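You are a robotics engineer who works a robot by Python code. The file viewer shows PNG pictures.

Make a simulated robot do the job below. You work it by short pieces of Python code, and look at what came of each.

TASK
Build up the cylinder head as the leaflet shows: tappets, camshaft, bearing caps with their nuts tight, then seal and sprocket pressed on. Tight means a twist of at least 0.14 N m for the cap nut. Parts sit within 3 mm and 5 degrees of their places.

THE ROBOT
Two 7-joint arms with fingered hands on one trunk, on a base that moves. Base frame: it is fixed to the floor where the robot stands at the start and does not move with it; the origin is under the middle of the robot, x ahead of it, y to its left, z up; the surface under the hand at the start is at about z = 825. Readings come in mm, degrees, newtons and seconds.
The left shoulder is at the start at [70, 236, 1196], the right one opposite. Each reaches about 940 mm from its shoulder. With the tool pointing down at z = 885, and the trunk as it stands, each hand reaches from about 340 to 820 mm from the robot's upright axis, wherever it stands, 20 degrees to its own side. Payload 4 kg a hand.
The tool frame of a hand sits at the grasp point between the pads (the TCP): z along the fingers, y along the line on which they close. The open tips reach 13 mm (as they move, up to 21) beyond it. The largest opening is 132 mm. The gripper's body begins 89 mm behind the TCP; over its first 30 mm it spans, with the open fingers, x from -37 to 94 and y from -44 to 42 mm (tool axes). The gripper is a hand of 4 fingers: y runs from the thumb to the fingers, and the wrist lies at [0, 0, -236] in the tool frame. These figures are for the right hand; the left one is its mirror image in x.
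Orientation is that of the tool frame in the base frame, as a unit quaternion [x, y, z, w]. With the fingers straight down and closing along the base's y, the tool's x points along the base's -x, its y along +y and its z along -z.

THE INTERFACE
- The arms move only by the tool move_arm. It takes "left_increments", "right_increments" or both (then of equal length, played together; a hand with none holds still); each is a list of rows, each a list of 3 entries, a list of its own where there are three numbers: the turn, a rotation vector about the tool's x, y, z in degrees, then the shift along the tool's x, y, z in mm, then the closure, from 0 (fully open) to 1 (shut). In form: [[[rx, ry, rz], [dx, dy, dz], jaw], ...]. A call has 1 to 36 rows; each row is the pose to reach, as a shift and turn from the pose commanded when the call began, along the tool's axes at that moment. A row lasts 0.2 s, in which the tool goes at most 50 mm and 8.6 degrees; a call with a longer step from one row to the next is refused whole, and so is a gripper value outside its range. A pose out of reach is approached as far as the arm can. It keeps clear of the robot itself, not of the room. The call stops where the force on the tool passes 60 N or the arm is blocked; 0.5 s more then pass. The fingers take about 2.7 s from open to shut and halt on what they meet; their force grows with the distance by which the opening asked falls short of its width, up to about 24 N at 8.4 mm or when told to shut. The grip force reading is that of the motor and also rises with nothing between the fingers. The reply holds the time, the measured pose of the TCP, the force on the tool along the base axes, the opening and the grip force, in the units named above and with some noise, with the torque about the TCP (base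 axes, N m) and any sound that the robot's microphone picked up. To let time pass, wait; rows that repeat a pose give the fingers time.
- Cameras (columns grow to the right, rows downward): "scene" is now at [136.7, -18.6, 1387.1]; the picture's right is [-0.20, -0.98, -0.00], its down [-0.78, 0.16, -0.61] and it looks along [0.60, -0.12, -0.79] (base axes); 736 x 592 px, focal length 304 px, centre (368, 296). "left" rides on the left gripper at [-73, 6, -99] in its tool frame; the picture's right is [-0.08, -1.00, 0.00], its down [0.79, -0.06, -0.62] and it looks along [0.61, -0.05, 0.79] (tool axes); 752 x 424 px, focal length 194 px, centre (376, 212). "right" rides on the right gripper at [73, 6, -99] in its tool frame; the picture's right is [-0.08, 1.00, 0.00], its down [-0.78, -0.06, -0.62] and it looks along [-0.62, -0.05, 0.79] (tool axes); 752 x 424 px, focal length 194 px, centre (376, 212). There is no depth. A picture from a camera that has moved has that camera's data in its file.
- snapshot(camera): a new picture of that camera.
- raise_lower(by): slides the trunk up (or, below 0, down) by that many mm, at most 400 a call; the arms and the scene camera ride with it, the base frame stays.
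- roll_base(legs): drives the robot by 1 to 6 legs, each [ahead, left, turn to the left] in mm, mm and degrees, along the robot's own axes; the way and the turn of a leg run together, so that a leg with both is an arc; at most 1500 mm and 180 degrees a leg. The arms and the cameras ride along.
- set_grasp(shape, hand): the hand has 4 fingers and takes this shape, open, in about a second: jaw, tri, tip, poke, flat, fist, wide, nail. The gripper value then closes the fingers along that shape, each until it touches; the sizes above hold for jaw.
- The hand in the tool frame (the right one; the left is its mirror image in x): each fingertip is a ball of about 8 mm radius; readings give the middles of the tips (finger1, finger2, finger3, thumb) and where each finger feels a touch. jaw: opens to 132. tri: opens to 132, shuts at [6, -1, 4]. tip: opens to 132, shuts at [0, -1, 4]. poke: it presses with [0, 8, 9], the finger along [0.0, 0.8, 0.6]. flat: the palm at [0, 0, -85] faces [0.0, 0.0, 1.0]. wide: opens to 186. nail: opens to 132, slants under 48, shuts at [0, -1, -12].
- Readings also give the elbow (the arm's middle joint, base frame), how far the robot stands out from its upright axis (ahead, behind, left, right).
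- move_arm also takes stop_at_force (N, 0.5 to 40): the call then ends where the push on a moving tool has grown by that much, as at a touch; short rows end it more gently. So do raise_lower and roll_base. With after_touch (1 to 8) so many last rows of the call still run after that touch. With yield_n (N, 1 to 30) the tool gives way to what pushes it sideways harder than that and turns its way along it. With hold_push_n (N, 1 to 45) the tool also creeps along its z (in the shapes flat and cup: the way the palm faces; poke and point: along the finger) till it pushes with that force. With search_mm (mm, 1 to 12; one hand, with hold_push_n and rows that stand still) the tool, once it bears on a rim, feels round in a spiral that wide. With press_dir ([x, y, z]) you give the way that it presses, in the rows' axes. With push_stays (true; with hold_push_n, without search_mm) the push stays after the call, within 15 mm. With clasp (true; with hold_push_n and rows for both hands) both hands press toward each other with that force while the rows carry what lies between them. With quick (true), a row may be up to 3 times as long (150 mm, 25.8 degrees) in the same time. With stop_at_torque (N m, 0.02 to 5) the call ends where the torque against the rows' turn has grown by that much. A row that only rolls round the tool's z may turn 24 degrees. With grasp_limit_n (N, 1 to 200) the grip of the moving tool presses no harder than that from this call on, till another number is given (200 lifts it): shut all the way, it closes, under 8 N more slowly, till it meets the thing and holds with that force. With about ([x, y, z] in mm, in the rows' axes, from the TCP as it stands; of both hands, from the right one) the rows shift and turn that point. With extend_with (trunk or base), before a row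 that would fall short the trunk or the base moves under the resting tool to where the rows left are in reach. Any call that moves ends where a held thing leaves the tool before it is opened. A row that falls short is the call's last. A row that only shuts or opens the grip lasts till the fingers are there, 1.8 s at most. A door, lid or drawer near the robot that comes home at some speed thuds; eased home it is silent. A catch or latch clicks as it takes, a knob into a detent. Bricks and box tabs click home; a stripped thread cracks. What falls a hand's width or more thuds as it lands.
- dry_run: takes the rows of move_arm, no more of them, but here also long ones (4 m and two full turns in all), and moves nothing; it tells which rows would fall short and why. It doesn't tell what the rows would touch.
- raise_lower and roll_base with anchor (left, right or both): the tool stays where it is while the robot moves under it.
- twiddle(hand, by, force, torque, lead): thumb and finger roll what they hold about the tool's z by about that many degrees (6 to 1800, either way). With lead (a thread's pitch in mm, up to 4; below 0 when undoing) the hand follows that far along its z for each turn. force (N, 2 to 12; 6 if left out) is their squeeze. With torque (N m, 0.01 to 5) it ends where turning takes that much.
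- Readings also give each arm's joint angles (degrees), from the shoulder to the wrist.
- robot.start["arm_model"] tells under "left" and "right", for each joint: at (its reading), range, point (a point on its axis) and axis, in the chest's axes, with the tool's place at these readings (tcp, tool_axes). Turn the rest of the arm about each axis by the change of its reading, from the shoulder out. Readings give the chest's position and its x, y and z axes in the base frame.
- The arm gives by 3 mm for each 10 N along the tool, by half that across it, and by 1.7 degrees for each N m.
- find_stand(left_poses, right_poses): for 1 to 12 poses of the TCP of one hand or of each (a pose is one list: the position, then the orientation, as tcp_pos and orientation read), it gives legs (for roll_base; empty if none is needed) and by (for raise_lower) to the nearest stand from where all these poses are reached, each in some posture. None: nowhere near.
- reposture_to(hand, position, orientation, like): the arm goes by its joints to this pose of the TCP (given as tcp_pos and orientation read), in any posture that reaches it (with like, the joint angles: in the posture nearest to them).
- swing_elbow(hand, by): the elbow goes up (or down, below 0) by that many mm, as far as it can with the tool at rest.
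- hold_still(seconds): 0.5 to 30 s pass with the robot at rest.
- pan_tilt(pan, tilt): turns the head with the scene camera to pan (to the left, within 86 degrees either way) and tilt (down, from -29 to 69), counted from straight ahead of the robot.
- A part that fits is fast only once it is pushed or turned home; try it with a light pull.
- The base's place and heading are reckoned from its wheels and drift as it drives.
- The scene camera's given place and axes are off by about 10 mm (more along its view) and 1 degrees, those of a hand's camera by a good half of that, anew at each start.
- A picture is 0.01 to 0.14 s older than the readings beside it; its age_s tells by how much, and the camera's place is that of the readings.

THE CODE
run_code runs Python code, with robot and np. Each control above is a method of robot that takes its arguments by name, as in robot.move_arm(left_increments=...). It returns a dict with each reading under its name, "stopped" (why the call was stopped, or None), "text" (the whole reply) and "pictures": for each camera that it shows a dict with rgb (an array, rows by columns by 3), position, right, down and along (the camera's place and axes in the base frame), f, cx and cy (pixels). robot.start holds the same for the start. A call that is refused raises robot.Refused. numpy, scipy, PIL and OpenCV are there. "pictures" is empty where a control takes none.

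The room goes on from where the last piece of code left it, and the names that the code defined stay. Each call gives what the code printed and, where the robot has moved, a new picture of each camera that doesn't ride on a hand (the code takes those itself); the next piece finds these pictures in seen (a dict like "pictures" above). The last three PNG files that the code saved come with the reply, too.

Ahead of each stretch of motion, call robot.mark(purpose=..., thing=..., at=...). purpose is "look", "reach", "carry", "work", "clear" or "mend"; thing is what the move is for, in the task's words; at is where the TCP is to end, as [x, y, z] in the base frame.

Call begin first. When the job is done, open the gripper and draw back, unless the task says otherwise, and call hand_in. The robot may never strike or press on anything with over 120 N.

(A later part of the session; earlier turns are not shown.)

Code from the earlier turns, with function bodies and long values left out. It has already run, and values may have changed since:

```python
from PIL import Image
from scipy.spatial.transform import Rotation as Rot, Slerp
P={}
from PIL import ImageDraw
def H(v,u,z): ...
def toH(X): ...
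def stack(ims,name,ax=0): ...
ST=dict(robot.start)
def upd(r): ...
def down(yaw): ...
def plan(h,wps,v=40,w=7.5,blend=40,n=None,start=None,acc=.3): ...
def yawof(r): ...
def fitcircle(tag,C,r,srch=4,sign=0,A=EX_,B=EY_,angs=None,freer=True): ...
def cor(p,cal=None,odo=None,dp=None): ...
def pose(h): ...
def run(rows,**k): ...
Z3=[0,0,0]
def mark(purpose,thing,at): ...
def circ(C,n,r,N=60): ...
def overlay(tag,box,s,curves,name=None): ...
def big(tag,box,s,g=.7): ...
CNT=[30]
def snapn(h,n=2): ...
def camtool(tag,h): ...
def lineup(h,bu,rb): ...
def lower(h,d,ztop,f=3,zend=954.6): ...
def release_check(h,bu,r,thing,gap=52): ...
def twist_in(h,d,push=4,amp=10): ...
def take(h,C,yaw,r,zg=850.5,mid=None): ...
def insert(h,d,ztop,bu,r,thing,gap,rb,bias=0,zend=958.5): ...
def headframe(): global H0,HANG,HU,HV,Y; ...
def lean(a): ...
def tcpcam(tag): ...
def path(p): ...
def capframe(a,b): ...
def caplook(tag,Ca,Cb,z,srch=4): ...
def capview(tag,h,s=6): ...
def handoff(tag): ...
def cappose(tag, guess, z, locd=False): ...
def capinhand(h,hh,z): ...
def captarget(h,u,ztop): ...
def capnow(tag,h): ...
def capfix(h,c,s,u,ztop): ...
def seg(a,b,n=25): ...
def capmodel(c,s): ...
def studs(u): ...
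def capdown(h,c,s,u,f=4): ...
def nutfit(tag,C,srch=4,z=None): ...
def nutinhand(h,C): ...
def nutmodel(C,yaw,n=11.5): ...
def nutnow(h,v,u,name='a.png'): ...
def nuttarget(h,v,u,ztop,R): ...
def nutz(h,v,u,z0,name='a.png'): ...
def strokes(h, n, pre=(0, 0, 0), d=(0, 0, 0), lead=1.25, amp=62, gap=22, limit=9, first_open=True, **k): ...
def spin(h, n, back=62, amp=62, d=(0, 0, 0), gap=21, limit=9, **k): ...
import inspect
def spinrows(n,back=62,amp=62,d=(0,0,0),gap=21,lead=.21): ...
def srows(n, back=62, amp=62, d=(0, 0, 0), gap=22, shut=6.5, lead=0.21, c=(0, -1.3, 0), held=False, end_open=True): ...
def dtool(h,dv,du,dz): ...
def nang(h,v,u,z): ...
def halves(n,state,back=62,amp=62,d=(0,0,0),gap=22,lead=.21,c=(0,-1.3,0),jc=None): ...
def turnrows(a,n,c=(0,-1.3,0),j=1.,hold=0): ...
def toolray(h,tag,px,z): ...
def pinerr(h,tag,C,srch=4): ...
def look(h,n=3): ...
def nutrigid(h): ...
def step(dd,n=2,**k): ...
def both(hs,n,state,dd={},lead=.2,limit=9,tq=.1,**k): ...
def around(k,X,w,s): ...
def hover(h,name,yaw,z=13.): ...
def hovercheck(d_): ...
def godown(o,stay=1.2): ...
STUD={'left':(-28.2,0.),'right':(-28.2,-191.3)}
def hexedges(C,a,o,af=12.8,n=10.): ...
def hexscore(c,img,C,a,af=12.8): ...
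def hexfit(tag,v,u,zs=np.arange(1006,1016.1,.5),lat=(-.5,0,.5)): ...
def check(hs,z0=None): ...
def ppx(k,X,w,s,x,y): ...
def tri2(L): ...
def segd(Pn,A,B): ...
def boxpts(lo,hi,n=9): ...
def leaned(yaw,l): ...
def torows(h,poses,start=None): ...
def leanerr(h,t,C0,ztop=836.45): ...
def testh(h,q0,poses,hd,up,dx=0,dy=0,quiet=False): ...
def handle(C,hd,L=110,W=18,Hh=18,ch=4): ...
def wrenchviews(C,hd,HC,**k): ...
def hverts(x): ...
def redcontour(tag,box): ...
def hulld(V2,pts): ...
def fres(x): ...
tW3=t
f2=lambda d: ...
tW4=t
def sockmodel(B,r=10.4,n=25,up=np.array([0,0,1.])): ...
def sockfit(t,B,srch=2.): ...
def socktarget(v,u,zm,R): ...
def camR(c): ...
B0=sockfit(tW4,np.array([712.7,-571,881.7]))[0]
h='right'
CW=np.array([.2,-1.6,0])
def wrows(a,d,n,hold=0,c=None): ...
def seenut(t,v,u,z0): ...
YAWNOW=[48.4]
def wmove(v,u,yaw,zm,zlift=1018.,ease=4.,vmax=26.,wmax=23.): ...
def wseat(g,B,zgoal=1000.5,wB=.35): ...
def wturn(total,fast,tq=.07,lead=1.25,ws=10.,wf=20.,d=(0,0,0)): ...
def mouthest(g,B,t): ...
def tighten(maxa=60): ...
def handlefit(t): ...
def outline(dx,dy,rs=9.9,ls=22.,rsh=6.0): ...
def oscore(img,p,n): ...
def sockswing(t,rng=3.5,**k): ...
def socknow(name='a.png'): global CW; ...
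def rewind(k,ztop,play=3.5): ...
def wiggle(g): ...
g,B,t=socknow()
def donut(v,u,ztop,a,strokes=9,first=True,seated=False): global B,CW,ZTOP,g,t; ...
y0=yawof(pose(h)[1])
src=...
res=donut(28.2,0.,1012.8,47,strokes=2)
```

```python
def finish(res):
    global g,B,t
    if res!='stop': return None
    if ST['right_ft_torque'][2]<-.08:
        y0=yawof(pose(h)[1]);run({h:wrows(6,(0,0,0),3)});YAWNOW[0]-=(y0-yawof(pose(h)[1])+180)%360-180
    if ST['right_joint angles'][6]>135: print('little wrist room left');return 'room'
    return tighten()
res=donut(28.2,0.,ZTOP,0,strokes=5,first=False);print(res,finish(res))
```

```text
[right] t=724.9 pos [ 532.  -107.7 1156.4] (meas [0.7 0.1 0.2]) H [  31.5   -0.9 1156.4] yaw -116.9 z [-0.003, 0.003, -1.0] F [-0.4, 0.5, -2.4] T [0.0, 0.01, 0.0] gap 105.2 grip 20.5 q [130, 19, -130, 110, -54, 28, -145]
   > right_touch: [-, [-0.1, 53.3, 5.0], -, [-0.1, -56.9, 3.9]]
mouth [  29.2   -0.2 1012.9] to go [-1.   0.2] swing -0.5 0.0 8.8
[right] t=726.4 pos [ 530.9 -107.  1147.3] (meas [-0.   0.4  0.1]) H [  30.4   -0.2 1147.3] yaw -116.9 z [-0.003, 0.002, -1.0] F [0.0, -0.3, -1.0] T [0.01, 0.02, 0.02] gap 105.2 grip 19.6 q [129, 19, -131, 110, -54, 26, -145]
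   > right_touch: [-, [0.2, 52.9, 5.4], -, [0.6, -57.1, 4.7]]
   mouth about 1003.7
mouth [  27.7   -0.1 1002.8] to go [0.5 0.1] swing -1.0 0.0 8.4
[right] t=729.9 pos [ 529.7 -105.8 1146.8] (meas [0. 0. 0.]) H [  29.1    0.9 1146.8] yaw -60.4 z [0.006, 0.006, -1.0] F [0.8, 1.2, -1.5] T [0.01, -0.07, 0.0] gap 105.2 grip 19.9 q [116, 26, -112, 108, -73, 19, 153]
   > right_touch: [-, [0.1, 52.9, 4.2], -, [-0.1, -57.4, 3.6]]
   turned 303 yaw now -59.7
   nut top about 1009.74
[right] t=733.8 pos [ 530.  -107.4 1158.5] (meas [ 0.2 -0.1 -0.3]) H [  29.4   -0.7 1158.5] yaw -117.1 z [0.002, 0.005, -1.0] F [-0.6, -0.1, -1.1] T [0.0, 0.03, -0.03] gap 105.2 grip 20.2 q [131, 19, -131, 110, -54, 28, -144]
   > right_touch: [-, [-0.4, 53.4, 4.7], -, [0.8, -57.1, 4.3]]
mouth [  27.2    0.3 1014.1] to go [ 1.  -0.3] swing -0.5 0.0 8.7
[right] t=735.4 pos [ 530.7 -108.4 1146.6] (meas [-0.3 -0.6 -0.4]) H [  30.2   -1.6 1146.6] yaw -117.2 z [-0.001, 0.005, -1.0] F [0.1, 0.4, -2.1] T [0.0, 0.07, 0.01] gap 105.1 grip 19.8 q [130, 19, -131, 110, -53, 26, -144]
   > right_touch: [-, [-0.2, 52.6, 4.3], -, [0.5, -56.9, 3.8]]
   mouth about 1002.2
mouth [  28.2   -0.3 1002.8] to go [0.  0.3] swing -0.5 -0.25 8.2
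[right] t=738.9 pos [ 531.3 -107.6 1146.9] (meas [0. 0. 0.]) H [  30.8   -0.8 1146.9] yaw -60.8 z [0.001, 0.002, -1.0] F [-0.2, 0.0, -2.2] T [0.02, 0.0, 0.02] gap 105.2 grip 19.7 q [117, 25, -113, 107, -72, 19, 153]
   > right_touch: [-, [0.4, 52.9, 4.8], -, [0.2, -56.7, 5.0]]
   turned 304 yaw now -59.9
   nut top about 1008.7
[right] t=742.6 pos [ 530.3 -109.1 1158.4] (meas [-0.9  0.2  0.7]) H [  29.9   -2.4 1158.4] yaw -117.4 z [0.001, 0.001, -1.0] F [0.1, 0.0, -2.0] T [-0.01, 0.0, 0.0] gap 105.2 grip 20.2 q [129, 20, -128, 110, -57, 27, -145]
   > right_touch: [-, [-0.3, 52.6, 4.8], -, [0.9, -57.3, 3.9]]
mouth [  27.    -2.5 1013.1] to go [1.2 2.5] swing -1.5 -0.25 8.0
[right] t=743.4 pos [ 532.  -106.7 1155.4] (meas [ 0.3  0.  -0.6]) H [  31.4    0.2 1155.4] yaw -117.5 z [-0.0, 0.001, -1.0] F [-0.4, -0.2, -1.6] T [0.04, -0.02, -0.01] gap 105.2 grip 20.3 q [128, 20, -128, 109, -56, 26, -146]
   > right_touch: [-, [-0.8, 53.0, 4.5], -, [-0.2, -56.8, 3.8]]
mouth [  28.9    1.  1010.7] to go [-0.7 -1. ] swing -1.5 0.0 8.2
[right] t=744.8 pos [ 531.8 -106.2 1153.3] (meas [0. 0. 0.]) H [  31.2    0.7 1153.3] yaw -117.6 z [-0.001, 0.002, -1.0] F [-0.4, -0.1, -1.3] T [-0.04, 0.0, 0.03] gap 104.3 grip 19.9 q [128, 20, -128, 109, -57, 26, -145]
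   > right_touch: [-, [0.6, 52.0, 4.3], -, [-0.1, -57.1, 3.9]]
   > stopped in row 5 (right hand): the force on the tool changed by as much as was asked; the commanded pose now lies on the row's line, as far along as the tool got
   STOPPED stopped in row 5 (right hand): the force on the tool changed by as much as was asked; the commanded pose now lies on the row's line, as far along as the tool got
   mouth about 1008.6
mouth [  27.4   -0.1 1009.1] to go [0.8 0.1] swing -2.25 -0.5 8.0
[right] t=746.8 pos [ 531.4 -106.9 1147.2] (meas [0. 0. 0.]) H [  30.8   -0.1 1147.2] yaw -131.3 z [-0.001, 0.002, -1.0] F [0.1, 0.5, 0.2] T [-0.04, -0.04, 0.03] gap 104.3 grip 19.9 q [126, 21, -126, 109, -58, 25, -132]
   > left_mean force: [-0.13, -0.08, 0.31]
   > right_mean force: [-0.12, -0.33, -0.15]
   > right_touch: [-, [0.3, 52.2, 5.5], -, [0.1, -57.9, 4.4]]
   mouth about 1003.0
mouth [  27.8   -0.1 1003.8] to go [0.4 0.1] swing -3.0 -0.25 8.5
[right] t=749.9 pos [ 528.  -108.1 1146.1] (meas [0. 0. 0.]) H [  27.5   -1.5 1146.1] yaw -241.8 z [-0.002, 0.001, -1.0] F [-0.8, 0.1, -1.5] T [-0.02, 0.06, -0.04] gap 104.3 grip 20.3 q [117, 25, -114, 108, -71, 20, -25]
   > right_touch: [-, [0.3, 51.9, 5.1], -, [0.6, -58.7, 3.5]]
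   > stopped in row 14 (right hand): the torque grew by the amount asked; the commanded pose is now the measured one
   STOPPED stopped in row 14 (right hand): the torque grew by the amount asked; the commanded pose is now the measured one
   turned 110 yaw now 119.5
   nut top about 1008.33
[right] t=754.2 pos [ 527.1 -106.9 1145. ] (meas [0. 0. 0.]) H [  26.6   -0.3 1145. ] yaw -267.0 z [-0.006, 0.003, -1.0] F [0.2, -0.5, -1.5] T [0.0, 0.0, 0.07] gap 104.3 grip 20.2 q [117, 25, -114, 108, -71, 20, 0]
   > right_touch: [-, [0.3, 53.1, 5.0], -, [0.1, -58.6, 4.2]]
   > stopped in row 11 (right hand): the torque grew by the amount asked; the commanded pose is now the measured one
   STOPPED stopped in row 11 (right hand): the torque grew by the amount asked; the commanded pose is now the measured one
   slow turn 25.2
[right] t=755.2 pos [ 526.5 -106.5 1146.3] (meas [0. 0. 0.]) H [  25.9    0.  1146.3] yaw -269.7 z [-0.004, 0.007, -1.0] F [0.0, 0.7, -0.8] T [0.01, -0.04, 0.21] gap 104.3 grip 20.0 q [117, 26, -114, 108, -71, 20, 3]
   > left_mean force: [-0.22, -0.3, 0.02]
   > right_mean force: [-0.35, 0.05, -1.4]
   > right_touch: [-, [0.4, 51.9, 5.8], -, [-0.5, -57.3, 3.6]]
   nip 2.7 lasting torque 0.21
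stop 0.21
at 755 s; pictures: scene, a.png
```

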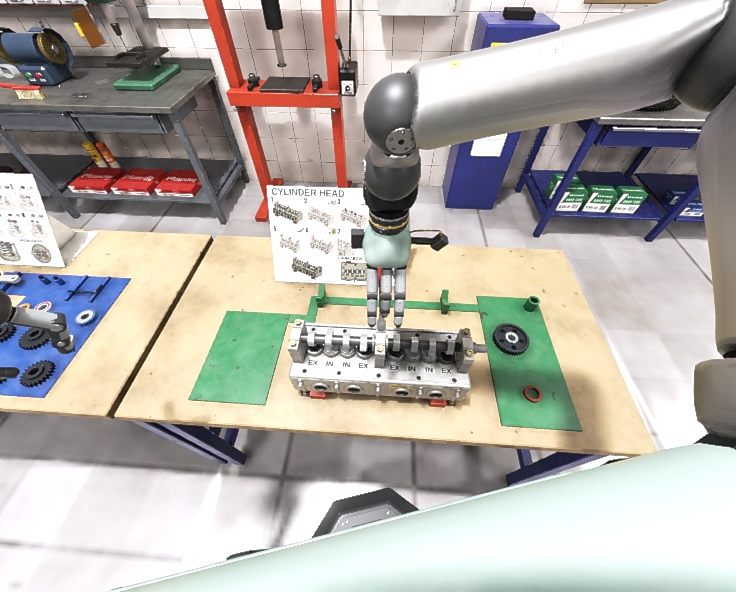

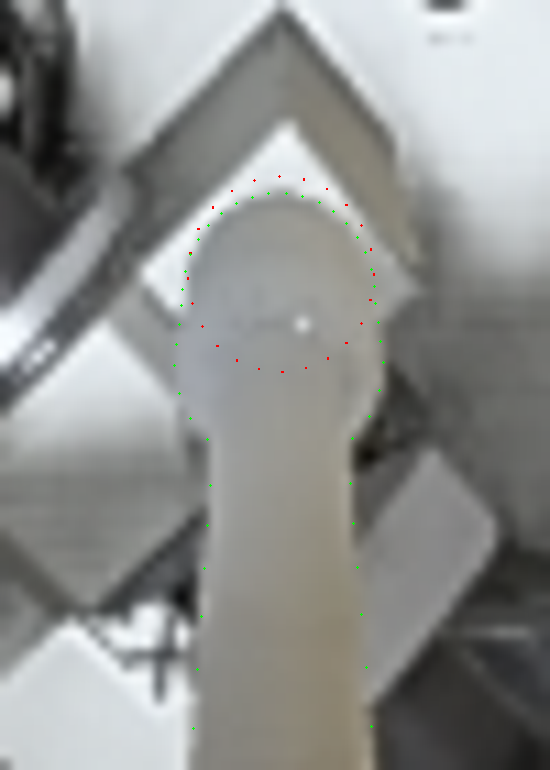

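```python
exec(inspect.getsource(donut).replace("-260)","-300)")) if False else None
print('angles seen: right near',seenut(t,-28.2,-191.3,1010),'right far',seenut(t,28.2,-191.3,1009.8))
res=donut(-28.2,-191.3,1010.0,50,strokes=4);print(res,finish(res))
```

```text
angles seen: right near (np.float64(7.2623996947537695), np.float64(0.0), 0.8, 0) right far (np.float64(8.936947009339937), np.float64(44.0), -0.8, -0.8)
[right] t=759.7 pos [ 463.6 -295.1 1158.4] (meas [ 0.1  0.2 -0.5]) H [ -25.1 -192.1 1158.4] yaw -131.6 z [-0.006, 0.004, -1.0] F [-0.5, 0.5, -1.8] T [0.0, 0.0, 0.02] gap 104.3 grip 20.1 q [135, 56, -128, 134, -75, 18, -145]
   > right_touch: [-, [-0.1, 52.0, 5.9], -, [-0.2, -57.7, 3.2]]
mouth [ -28.4 -190.  1014. ] to go [ 0.2 -1.3] swing -0.25 -0.5 7.8
[right] t=761.6 pos [ 464.  -296.4 1145.8] (meas [ 0.3 -0.1 -1.3]) H [ -24.7 -193.4 1145.8] yaw -131.7 z [-0.006, 0.003, -1.0] F [0.3, 0.8, -1.6] T [0.02, 0.03, 0.01] gap 104.3 grip 20.0 q [134, 57, -128, 134, -74, 16, -145]
   > right_touch: [-, [0.1, 51.4, 4.5], -, [-0.4, -57.6, 4.2]]
   mouth about 1001.5
mouth [ -28.  -191.7 1002. ] to go [-0.2  0.4] swing -0.5 -0.5 8.3
[right] t=765.8 pos [ 463.7 -296.  1146.4] (meas [0. 0. 0.]) H [ -25.  -193.  1146.4] yaw -61.3 z [-0.004, 0.009, -1.0] F [2.1, 1.5, -2.1] T [0.12, -0.22, -0.04] gap 104.4 grip 20.3 q [129, 58, -123, 134, -77, 15, 144]
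   > right_touch: [-, [-0.1, 52.8, 5.4], -, [0.2, -57.7, 4.4]]
   turned 290 yaw now -59.7
   nut top about 1009.01
[right] t=769.7 pos [ 463.8 -297.5 1158.1] (meas [0.1 0.5 0. ]) H [ -24.8 -194.5 1158.1] yaw -118.0 z [-0.004, 0.007, -1.0] F [0.8, -0.1, -0.9] T [-0.04, -0.04, 0.0] gap 104.4 grip 20.2 q [138, 56, -132, 134, -72, 18, -158]
   > right_touch: [-, [1.0, 52.4, 5.1], -, [-0.2, -58.4, 4.0]]
mouth [ -28.3 -190.8 1014.3] to go [ 0.1 -0.5] swing 0.75 -1.5 8.0
[right] t=771.1 pos [ 464.7 -296.3 1156.6] (meas [0. 0. 0.]) H [ -24.  -193.2 1156.6] yaw -118.2 z [-0.005, 0.004, -1.0] F [0.0, 0.2, -0.5] T [-0.02, 0.0, -0.01] gap 104.0 grip 20.1 q [138, 56, -132, 134, -72, 18, -158]
   > right_touch: [-, [-0.2, 52.0, 5.9], -, [-0.2, -58.2, 3.9]]
   > stopped in row 5 (right hand): the force on the tool changed by as much as was asked; the commanded pose now lies on the row's line, as far along as the tool got
   STOPPED stopped in row 5 (right hand): the force on the tool changed by as much as was asked; the commanded pose now lies on the row's line, as far along as the tool got
   mouth about 1012.8
mouth [ -29.2 -192.4 1011.4] to go [1.  1.1] swing -0.5 -1.5 7.9
[right] t=773.3 pos [ 464.8 -296.4 1152.7] (meas [0. 0. 0.]) H [ -23.9 -193.3 1152.7] yaw -131.9 z [-0.003, 0.003, -1.0] F [-0.3, -0.3, -1.0] T [-0.07, -0.08, 0.01] gap 104.1 grip 19.8 q [136, 56, -131, 134, -73, 17, -144]
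   > left_mean force: [-0.23, -0.12, 0.08]
   > right_mean force: [0.32, -0.43, -0.51]
   > right_touch: [-, [0.0, 51.5, 5.8], -, [-0.1, -58.9, 3.3]]
   mouth about 1007.5
not seated
mouth [ -27.9 -191.7 1008.7] to go [-0.3  0.4] swing -1.75 -1.25 8.0
noseat None
at 773 s; pictures: scene, a.png
```

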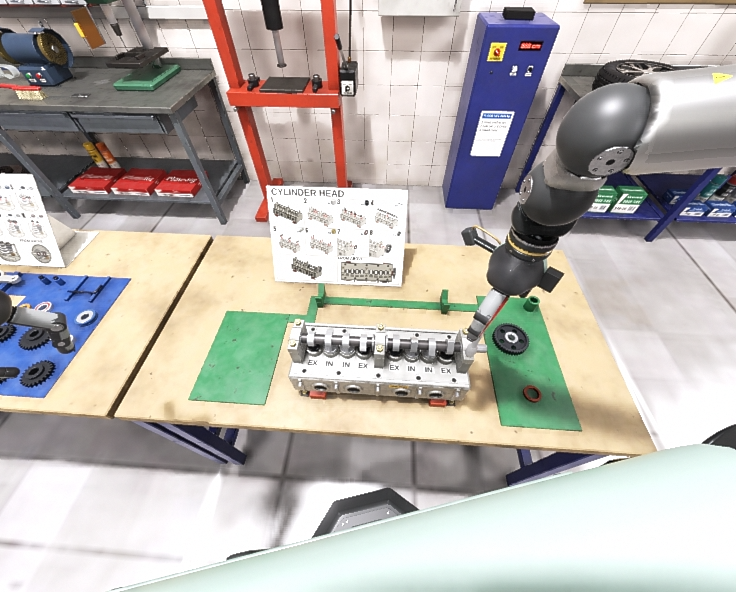

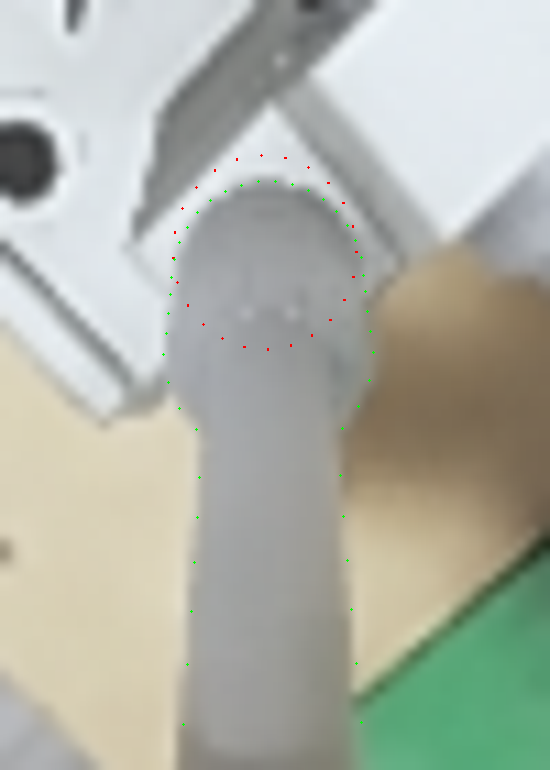

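```python
z0=pose(h)[0][2];y0=yawof(pose(h)[1]);d=dtool(h,-.2,.3,0);d[2]=0
r=run({h:[[Z3,d.tolist(),1.]]*3+[[rv,(np.array(s_)+d).tolist(),1.] for rv,s_,_ in wrows(24,(0,0,0),6,hold=2)]},hold_push_n=3.5,stop_at_torque=.1);YAWNOW[0]-=(y0-yawof(pose(h)[1])+180)%360-180
g,B,t=socknow()
```

```text
[right] t=775.8 pos [ 465.1 -296.1 1145.3] (meas [0. 0. 0.]) H [ -23.6 -193.  1145.3] yaw -156.0 z [-0.006, 0.001, -1.0] F [0.1, -0.8, 0.2] T [-0.08, -0.04, 0.02] gap 104.1 grip 20.3 q [134, 57, -129, 134, -74, 16, -121]
   > left_mean force: [-0.48, -0.34, -0.17]
   > right_mean force: [0.21, -0.62, -0.34]
   > right_touch: [-, [-0.1, 51.9, 5.5], -, [0.0, -58.0, 2.2]]
mouth [ -28.4 -191.7 1001.8] to go [0.2 0.4] swing -2.0 -1.25 8.8
at 776 s; pictures: scene, a.png
```

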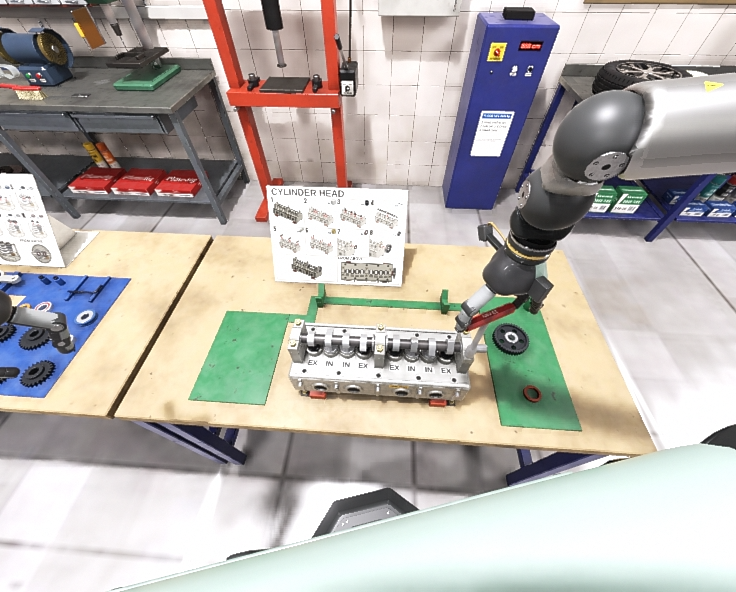

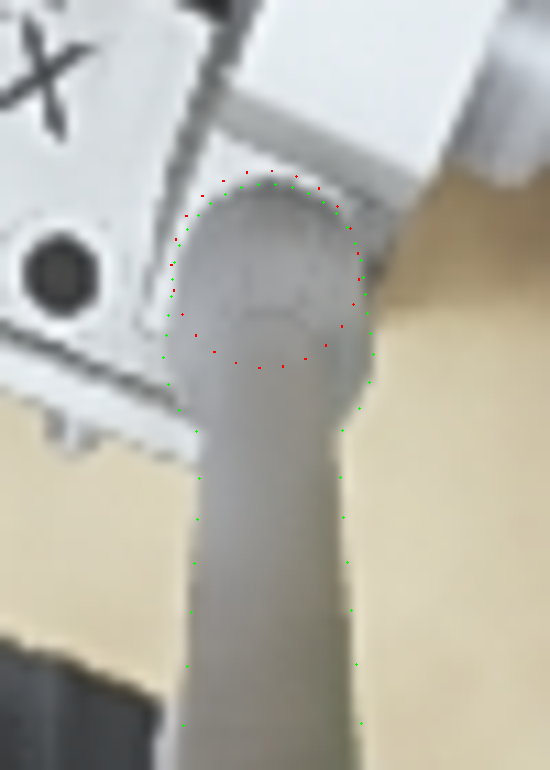

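```python
res=donut(-28.2,-191.3,1008.9,0,strokes=3,first=False,seated=True);print(res,finish(res))
```

```text
[right] t=781.1 pos [ 463.9 -294.2 1145.2] (meas [0. 0. 0.]) H [ -24.9 -191.2 1145.2] yaw -61.8 z [0.001, 0.002, -1.0] F [1.2, 0.0, -1.8] T [0.04, -0.09, 0.01] gap 104.1 grip 19.6 q [128, 58, -121, 134, -78, 15, 146]
   > right_touch: [-, [-0.1, 52.8, 5.0], -, [-0.3, -58.0, 2.3]]
   turned 266 yaw now -59.8
   nut top about 1007.99
[right] t=784.7 pos [ 461.3 -298.6 1156.8] (meas [-0.6  0.  -0.4]) H [ -27.3 -195.8 1156.8] yaw -178.5 z [-0.003, 0.004, -1.0] F [0.8, -0.5, -1.9] T [-0.03, -0.01, 0.01] gap 104.1 grip 19.9 q [137, 57, -130, 134, -74, 18, -98]
   > right_touch: [-, [0.2, 52.7, 5.7], -, [0.7, -57.6, 3.8]]
mouth [ -28.  -190.4 1013.3] to go [-0.2 -0.9] swing 0.0 -1.5 8.4
[right] t=786.2 pos [ 460.9 -299.3 1145. ] (meas [-0.2  0.3  0.6]) H [ -27.7 -196.4 1145. ] yaw -178.6 z [-0.003, 0.006, -1.0] F [-0.8, 0.6, -2.2] T [0.01, 0.01, -0.01] gap 104.1 grip 19.9 q [135, 57, -131, 134, -73, 16, -98]
   > right_touch: [-, [0.5, 51.5, 4.8], -, [0.5, -58.1, 3.7]]
   mouth about 1001.4
mouth [ -28.3 -191.3 1001.2] to go [ 0.1 -0. ] swing 0.0 -1.75 8.1
[right] t=790.2 pos [ 460.7 -293.4 1144.5] (meas [0. 0. 0.]) H [ -28.2 -190.6 1144.5] yaw 30.4 z [-0.005, 0.011, -1.0] F [-0.6, 1.0, -0.9] T [0.09, 0.05, -0.03] gap 104.6 grip 20.0 q [131, 58, -126, 134, -75, 15, 54]
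   > right_touch: [-, [-0.2, 52.3, 5.1], -, [0.2, -57.4, 1.8]]
   > stopped in row 18 (right hand): the torque grew by the amount asked; the commanded pose is now the measured one
   STOPPED stopped in row 18 (right hand): the torque grew by the amount asked; the commanded pose is now the measured one
   turned 151 yaw now 32.7
   nut top about 1007.48
[right] t=795.0 pos [ 461.8 -292.4 1144.9] (meas [0. 0. 0.]) H [ -27.1 -189.5 1144.9] yaw 3.4 z [-0.0, 0.008, -1.0] F [-0.3, 0.4, -1.7] T [0.04, 0.0, 0.12] gap 104.6 grip 19.6 q [130, 58, -124, 134, -76, 15, 81]
   > right_touch: [-, [-0.1, 51.6, 5.1], -, [-0.1, -57.8, 3.6]]
   > stopped in row 12 (right hand): the torque grew by the amount asked; the commanded pose is now the measured one
   STOPPED stopped in row 12 (right hand): the torque grew by the amount asked; the commanded pose is now the measured one
   slow turn 26.9
[right] t=795.8 pos [ 461.8 -292.2 1144.9] (meas [0. 0. 0.]) H [ -27.2 -189.3 1144.9] yaw 1.3 z [-0.002, 0.006, -1.0] F [-0.8, 0.5, -2.2] T [0.0, 0.02, 0.21] gap 104.6 grip 20.1 q [129, 58, -124, 134, -76, 15, 83]
   > left_mean force: [-0.4, 0.37, 0.13]
   > right_mean force: [-0.69, 0.96, -1.33]
   > right_touch: [-, [-0.3, 51.8, 5.0], -, [-0.2, -58.8, 3.5]]
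   nip 2.2 lasting torque 0.21
stop 0.21
at 796 s; pictures: scene, a.png
```

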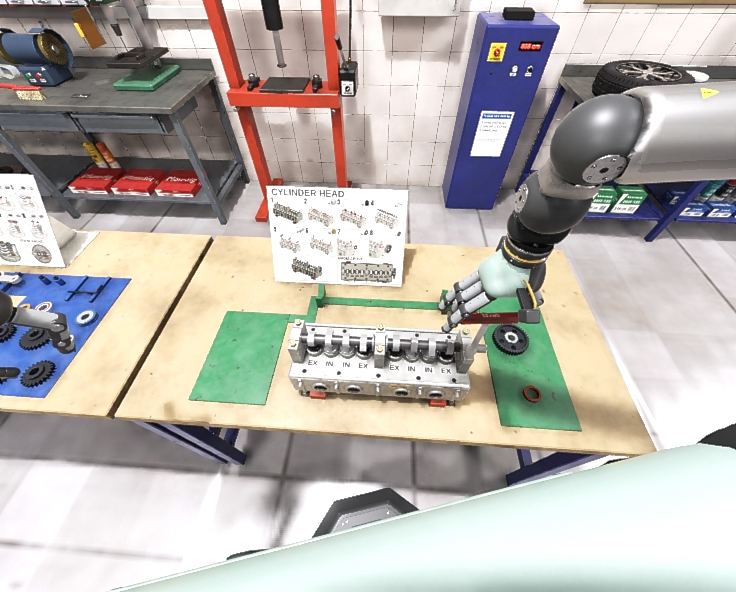

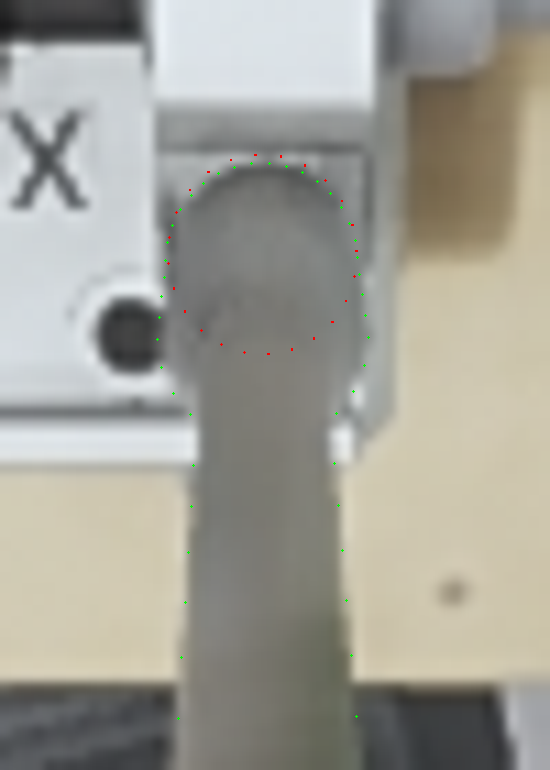

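```python
an=[seenut('R%d'%k,28.2,-191.3,1009.8) for k in range(CNT[0]-4,CNT[0]+1)];print(np.round(an,1))
a_=float(np.median([x[1] for x in an]));a_=a_ if abs(a_-35)<10 else 35.;print(a_)
SOCK=np.array([0.,-3.,143.1]);WOFF=np.array([0,-.5,0])
res=donut(28.2,-191.3,1009.9,a_,strokes=4);print(res,finish(res))
```

```text
[[ 7.8 34.   0.   0. ]
 [ 6.6 30.   0.   0. ]
 [ 5.  36.   0.   0. ]
 [ 4.3 36.   0.   0. ]
 [ 4.5 50.   0.8 -0.8]]
36.0
[right] t=799.7 pos [ 517.3 -301.2 1157.9] (meas [-1.3 -0.6 -0.8]) H [  28.8 -194.8 1157.9] yaw -146.5 z [-0.001, 0.006, -1.0] F [0.4, 0.4, -1.6] T [-0.01, 0.02, -0.02] gap 104.6 grip 19.9 q [136, 52, -134, 123, -71, 19, -138]
   > right_touch: [-, [0.4, 52.2, 5.2], -, [0.2, -57.6, 4.7]]
mouth [  26.8 -191.5 1014.8] to go [1.4 0.2] swing 0.0 -1.0 7.2
[right] t=800.5 pos [ 518.5 -301.  1155.5] (meas [-0.2  0.   0.4]) H [  30.  -194.6 1155.5] yaw -146.4 z [-0.0, 0.005, -1.0] F [-0.5, 0.2, -1.3] T [-0.01, 0.01, -0.02] gap 104.6 grip 19.9 q [136, 52, -134, 123, -70, 19, -138]
   > right_touch: [-, [-0.3, 52.0, 4.6], -, [0.4, -58.3, 3.8]]
mouth [  28.4 -190.2 1012.7] to go [-0.2 -1.1] swing -0.25 -1.0 7.0
[right] t=802.0 pos [ 518.5 -302.  1146. ] (meas [0.3 0.1 0.5]) H [  30.1 -195.6 1146. ] yaw -146.4 z [-0.0, 0.007, -1.0] F [-0.6, 1.3, -2.0] T [0.13, 0.08, -0.01] gap 104.6 grip 20.5 q [133, 53, -133, 122, -71, 17, -139]
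   > right_touch: [-, [0.3, 51.8, 5.0], -, [-0.3, -57.6, 3.6]]
   mouth about 1003.2
mouth [  27.8 -191.7 1001.9] to go [0.4 0.4] swing -0.5 -1.5 7.0
[right] t=805.4 pos [ 519.2 -298.2 1146.2] (meas [0. 0. 0.]) H [  30.5 -191.8 1146.2] yaw -62.3 z [0.001, 0.006, -1.0] F [-0.7, 0.5, -1.6] T [0.01, -0.02, 0.03] gap 104.6 grip 20.3 q [128, 55, -125, 122, -76, 16, 137]
   > right_touch: [-, [0.1, 52.7, 4.9], -, [-0.4, -58.1, 4.0]]
   turned 276 yaw now -59.9
   nut top about 1008.96
[right] t=809.2 pos [ 519.2 -301.4 1157.4] (meas [ 0.1 -0.1 -0.7]) H [  30.7 -194.9 1157.4] yaw -118.8 z [0.001, 0.008, -1.0] F [-0.6, 1.0, -2.3] T [-0.02, -0.01, -0.01] gap 104.6 grip 20.4 q [137, 52, -135, 122, -70, 19, -166]
   > right_touch: [-, [0.1, 52.5, 4.5], -, [0.0, -58.1, 4.7]]
mouth [  28.9 -192.  1012.8] to go [-0.7  0.7] swing -0.5 -1.25 7.5
[right] t=810.7 pos [ 518.8 -300.5 1146.9] (meas [0.3 0.  0.5]) H [  30.3 -194.1 1146.9] yaw -118.9 z [0.002, 0.008, -1.0] F [0.8, 0.8, -1.3] T [0.0, -0.04, 0.02] gap 104.6 grip 20.2 q [135, 52, -136, 123, -69, 18, -165]
   > right_touch: [-, [0.5, 51.6, 5.7], -, [0.0, -57.6, 4.3]]
   mouth about 1002.3
mouth [  27.2 -191.5 1002.9] to go [1.  0.2] swing -0.25 -1.25 7.2
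[right] t=814.3 pos [ 513.9 -296.5 1145. ] (meas [0. 0. 0.]) H [  25.1 -190.4 1145. ] yaw 55.2 z [-0.003, 0.005, -1.0] F [0.3, -0.4, -1.7] T [0.0, 0.06, 0.0] gap 104.6 grip 19.9 q [127, 55, -124, 123, -76, 15, 20]
   > right_touch: [-, [0.1, 51.5, 5.0], -, [-0.2, -58.4, 4.0]]
   > stopped in row 17 (right hand): the torque grew by the amount asked; the commanded pose is now the measured one
   STOPPED stopped in row 17 (right hand): the torque grew by the amount asked; the commanded pose is now the measured one
   turned 186 yaw now 57.7
   nut top about 1008.32
[right] t=815.6 pos [ 514.  -296.4 1145.1] (meas [0. 0. 0.]) H [  25.2 -190.3 1145.1] yaw 47.3 z [-0.005, 0.002, -1.0] F [0.6, 0.9, -1.0] T [0.0, 0.03, 0.06] gap 104.6 grip 19.9 q [126, 55, -123, 122, -77, 16, 28]
   > right_touch: [-, [-0.1, 51.3, 4.9], -, [0.5, -58.0, 3.9]]
   > stopped in row 5 (right hand): the torque grew by the amount asked; the commanded pose is now the measured one
   STOPPED stopped in row 5 (right hand): the torque grew by the amount asked; the commanded pose is now the measured one
   slow turn 7.9
[right] t=816.9 pos [ 514.4 -295.4 1145.1] (meas [0. 0. 0.]) H [  25.5 -189.3 1145.1] yaw 44.4 z [-0.007, 0.001, -1.0] F [-1.5, 0.7, -1.4] T [0.0, 0.0, 0.26] gap 104.6 grip 20.0 q [126, 55, -123, 122, -77, 16, 31]
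   > left_mean force: [-0.12, 0.04, 0.03]
   > right_mean force: [-0.6, 0.58, -1.12]
   > right_touch: [-, [0.2, 51.9, 4.8], -, [0.1, -57.8, 3.9]]
   nip 2.9 lasting torque 0.26
stop 0.26
at 817 s; pictures: scene, a.png
```

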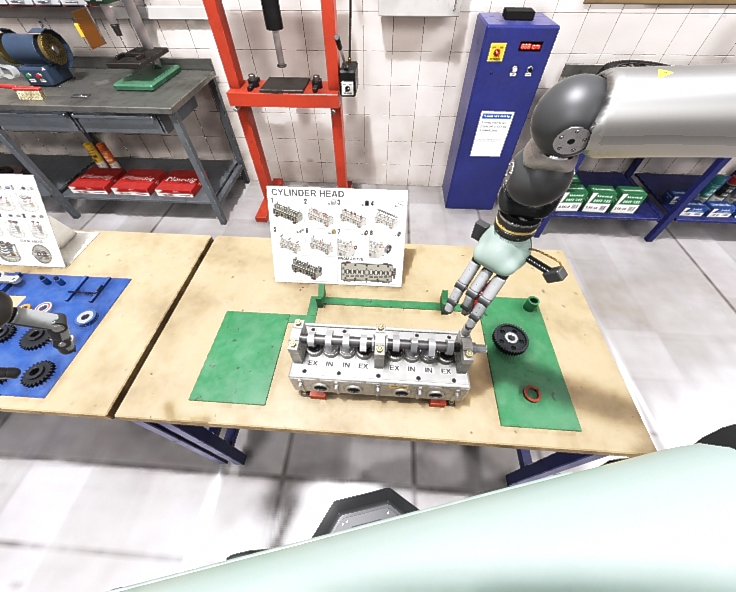

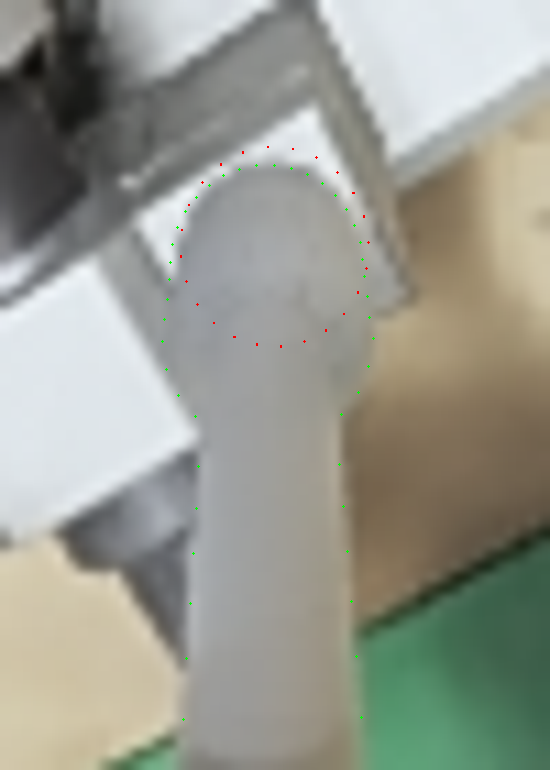

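```python
p,R=pose(h);RW=down(86.5);HC=np.array([712.3,-572.2,866.])
TW=np.array([710.3,-573.9,1024.])+RW.apply([.3,1.0,0])
rows=[[[0,0,-4],[0,0,-z],1.] for z in(1.5,9,18)]
R1=R*Rot.from_euler('z',-4,degrees=True);p1=p+R.apply([0,0,-18])
pp=plan(h,[(p1+[8,-12,18],down(52),None),(np.array([640,-470,1130.]),down(75),None),(TW+[0,0,30],RW,None),(TW,RW,None)],36,7.5,30,start=(p1,R1))
rows+=torows(h,pp);print(len(rows))
for p_,R_,_ in pp[::2]: print(np.round(toH(p_+R_.apply(SOCK))),end=' ')
mark('carry','socket wrench',np.array([710.8,-573.6,971.6]))
r=run({h:rows})
def holdernow():
    t=look(h,4);c=cor(P[t]);kk=dict(rs=10.,ls=24.,rsh=5.8);s,dx,dy=sockswing(t,**kk);p_,n_,Bc=outline(dx,dy,**kk);g=c['position']+camR(c)@Bc
    w=c['position']-HC;a0=np.degrees(np.arctan2(w[1],w[0]))
    C1,r1,e1,m1=fitcircle(t,HC,11.3,2.5,1,angs=a0+np.arange(-75,76,5));C2,r2,e2,m2=fitcircle(t,HC,16,2.5,0,angs=a0+np.arange(-130,131,6))
    print('mouth',g,'swing',dx,dy,'bore',C1,round(r1,1),round(e1,2),'rim',C2,round(r2,1),round(e2,2))
    box=(351,100,401,160);im=overlay(t,box,14,[circ(C1,(0,0,1),r1,30),circ(C2,(0,0,1),r2,30)]);dr=ImageDraw.Draw(im)
    for x,y in (p_-box[:2]+.5)*14: dr.ellipse([x-1,y-1,x+1,y+1],fill=(255,255,0))
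    stack([im,Image.fromarray(P[tW4]['rgb']).crop(box).resize(im.size,Image.BICUBIC)],'a.png',1);return g,C1,C2
g,C1,C2=holdernow()
print(fitcircle(tW4,HC,11.3,2.5,1,angs=-90+np.arange(-75,76,5)),fitcircle(tW4,HC,16,2.5,0,angs=-90+np.arange(-130,131,6)),B0)
```

```text
18
[  29. -194. 1024.] [  56. -225. 1030.] [  97. -275. 1014.] [ 138. -324.  998.] [ 177. -372.  975.] [ 211. -417.  940.] [ 239. -454.  903.] [ 240. -455.  881.] [right] t=821.7 pos [ 708.9 -574.7 1023.4] (meas [-0.3 -0.5 -0.6]) H [ 237.  -456.  1023.4] yaw 86.3 z [0.003, 0.001, -1.0] F [0.0, -0.6, -1.7] T [0.04, -0.01, 0.05] gap 104.6 grip 20.8 q [98, 50, -129, 45, -69, 26, -75]
   > right_touch: [-, [0.6, 51.8, 5.3], -, [0.1, -58.1, 4.2]]
mouth [ 714.4 -576.3  879.1] swing 0.75 -1.25 bore [ 714.1 -573.8  866. ] 12.0 0.19 rim [ 710.7 -571.5  866. ] 15.8 0.5
(array([ 713.5, -572.5,  866. ]), np.float64(11.41922894316529), 0.2393908503312182, 57.05671240245471) (array([ 710. , -569.3,  866. ]), np.float64(15.937968225940756), 0.453297287694375, 54.01963010618826) [ 713.4 -571.6  881.7]
at 822 s; pictures: scene, a.png
```

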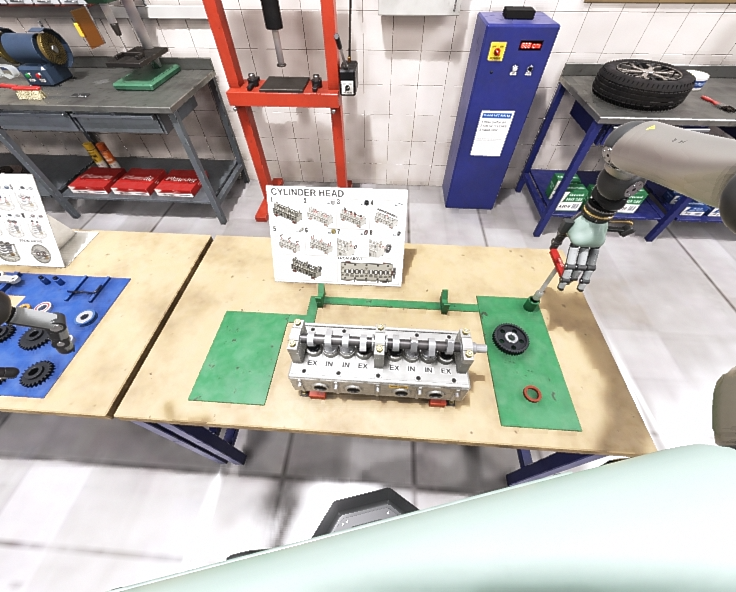

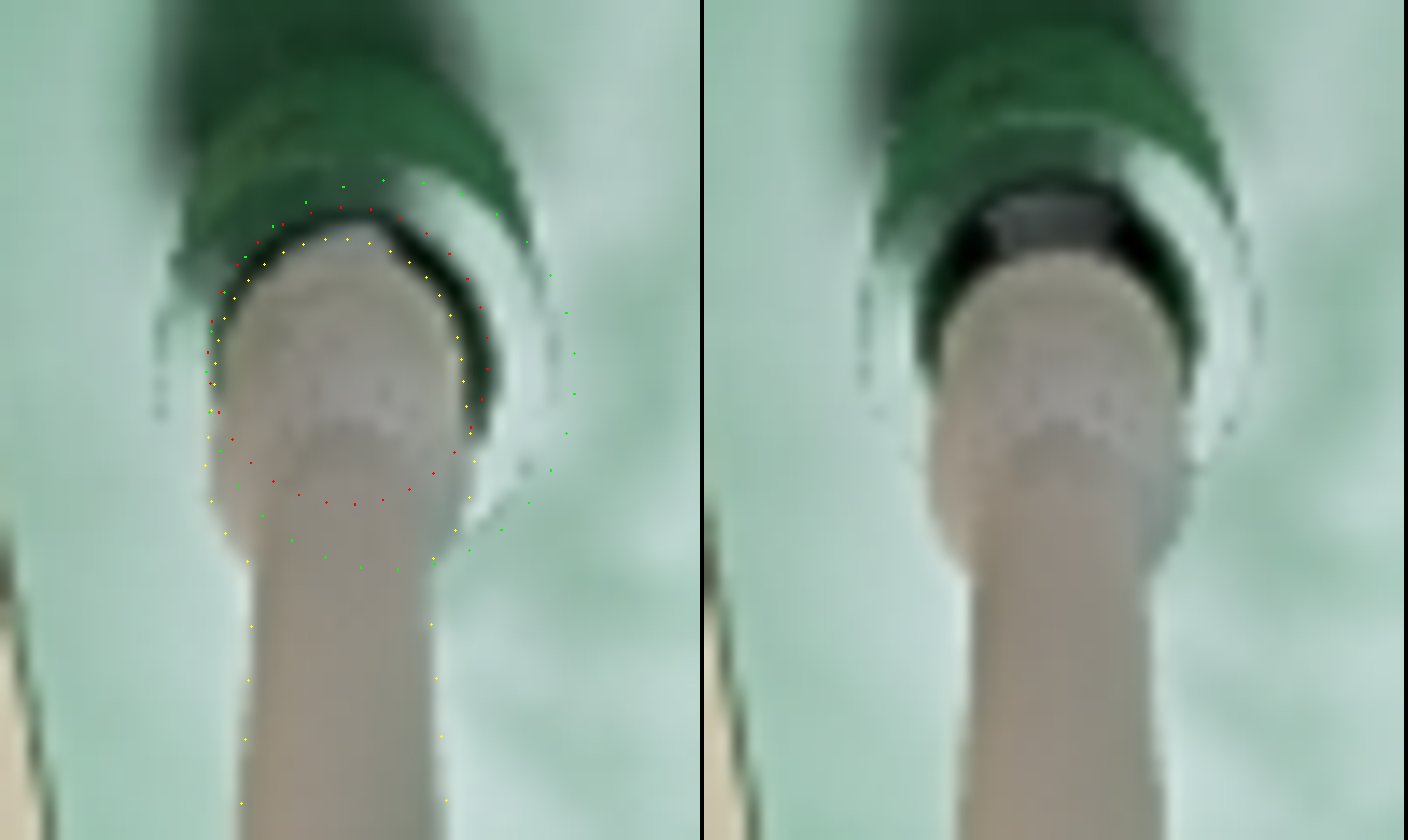

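```python
R=pose(h)[1];d=R.inv().apply([-1.,2.4,-8])
r=run({h:[[Z3,(d*f).tolist(),1.] for f in(.4,.8,1)]})
g,C1,C2=holdernow()
```

```text
[right] t=822.5 pos [ 707.8 -572.8 1015.5] (meas [-0.2 -0.6  0.2]) H [ 235.7 -454.2 1015.5] yaw 86.1 z [0.004, 0.002, -1.0] F [0.2, -0.5, -2.2] T [-0.05, 0.03, 0.02] gap 104.6 grip 20.3 q [98, 51, -129, 46, -68, 26, -75]
   > right_touch: [-, [0.3, 52.3, 5.2], -, [-0.1, -58.4, 3.8]]
mouth [ 711.9 -572.9  871.4] swing -0.25 -1.25 bore [ 712.4 -573.5  866. ] 11.8 0.21 rim [ 709.6 -571.8  866. ] 15.2 0.4
at 823 s; pictures: scene, a.png
```

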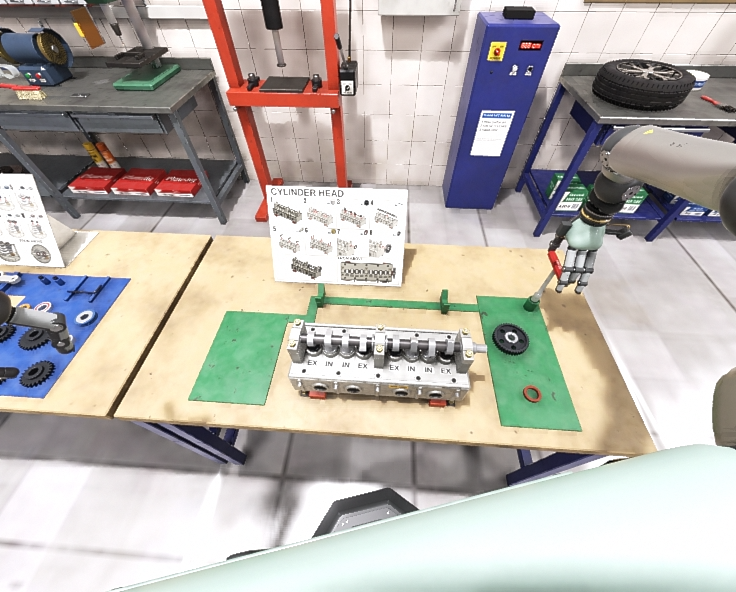

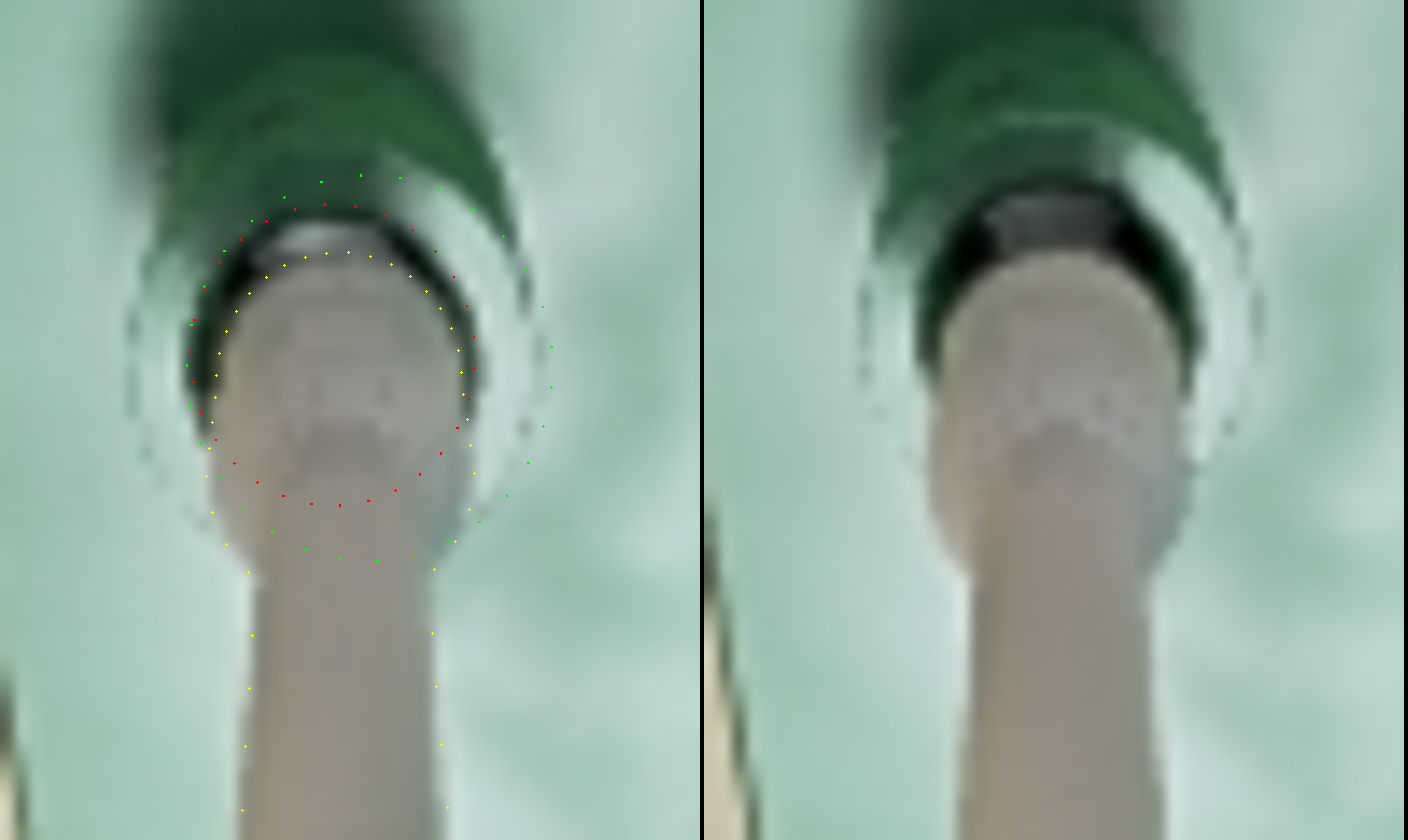

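```python
R=pose(h)[1];rows=[]
for z in(1.5,4,8,13,18,23,28,33,37,40,42,44,45.5): rows.append([[0,0,-.4],R.inv().apply([.5,-.2,-z]).tolist(),1.])
r=run({h:rows},stop_at_force=4)
t=look(h,4);stack([Image.fromarray(P[k]['rgb']).crop((250,100,510,240)).resize((1300,700),Image.BICUBIC) for k in(tW3,t)],'a.png')
```

```text
[right] t=825.8 pos [ 707.9 -574.7  974.9] (meas [0. 0. 0.]) H [ 235.9 -456.1  974.9] yaw 86.4 z [0.003, -0.0, -1.0] F [-0.5, 0.6, -1.4] T [-0.02, 0.01, 0.04] gap 104.5 grip 20.1 q [89, 48, -124, 40, -65, 25, -77]
   > right_touch: [-, [0.4, 52.2, 4.5], -, [-0.2, -57.4, 3.8]]
   > stopped in row 13 (right hand): the force on the tool changed by as much as was asked; the commanded pose now lies on the row's line, as far along as the tool got
   STOPPED stopped in row 13 (right hand): the force on the tool changed by as much as was asked; the commanded pose now lies on the row's line, as far along as the tool got
at 826 s; pictures: scene, a.png
```

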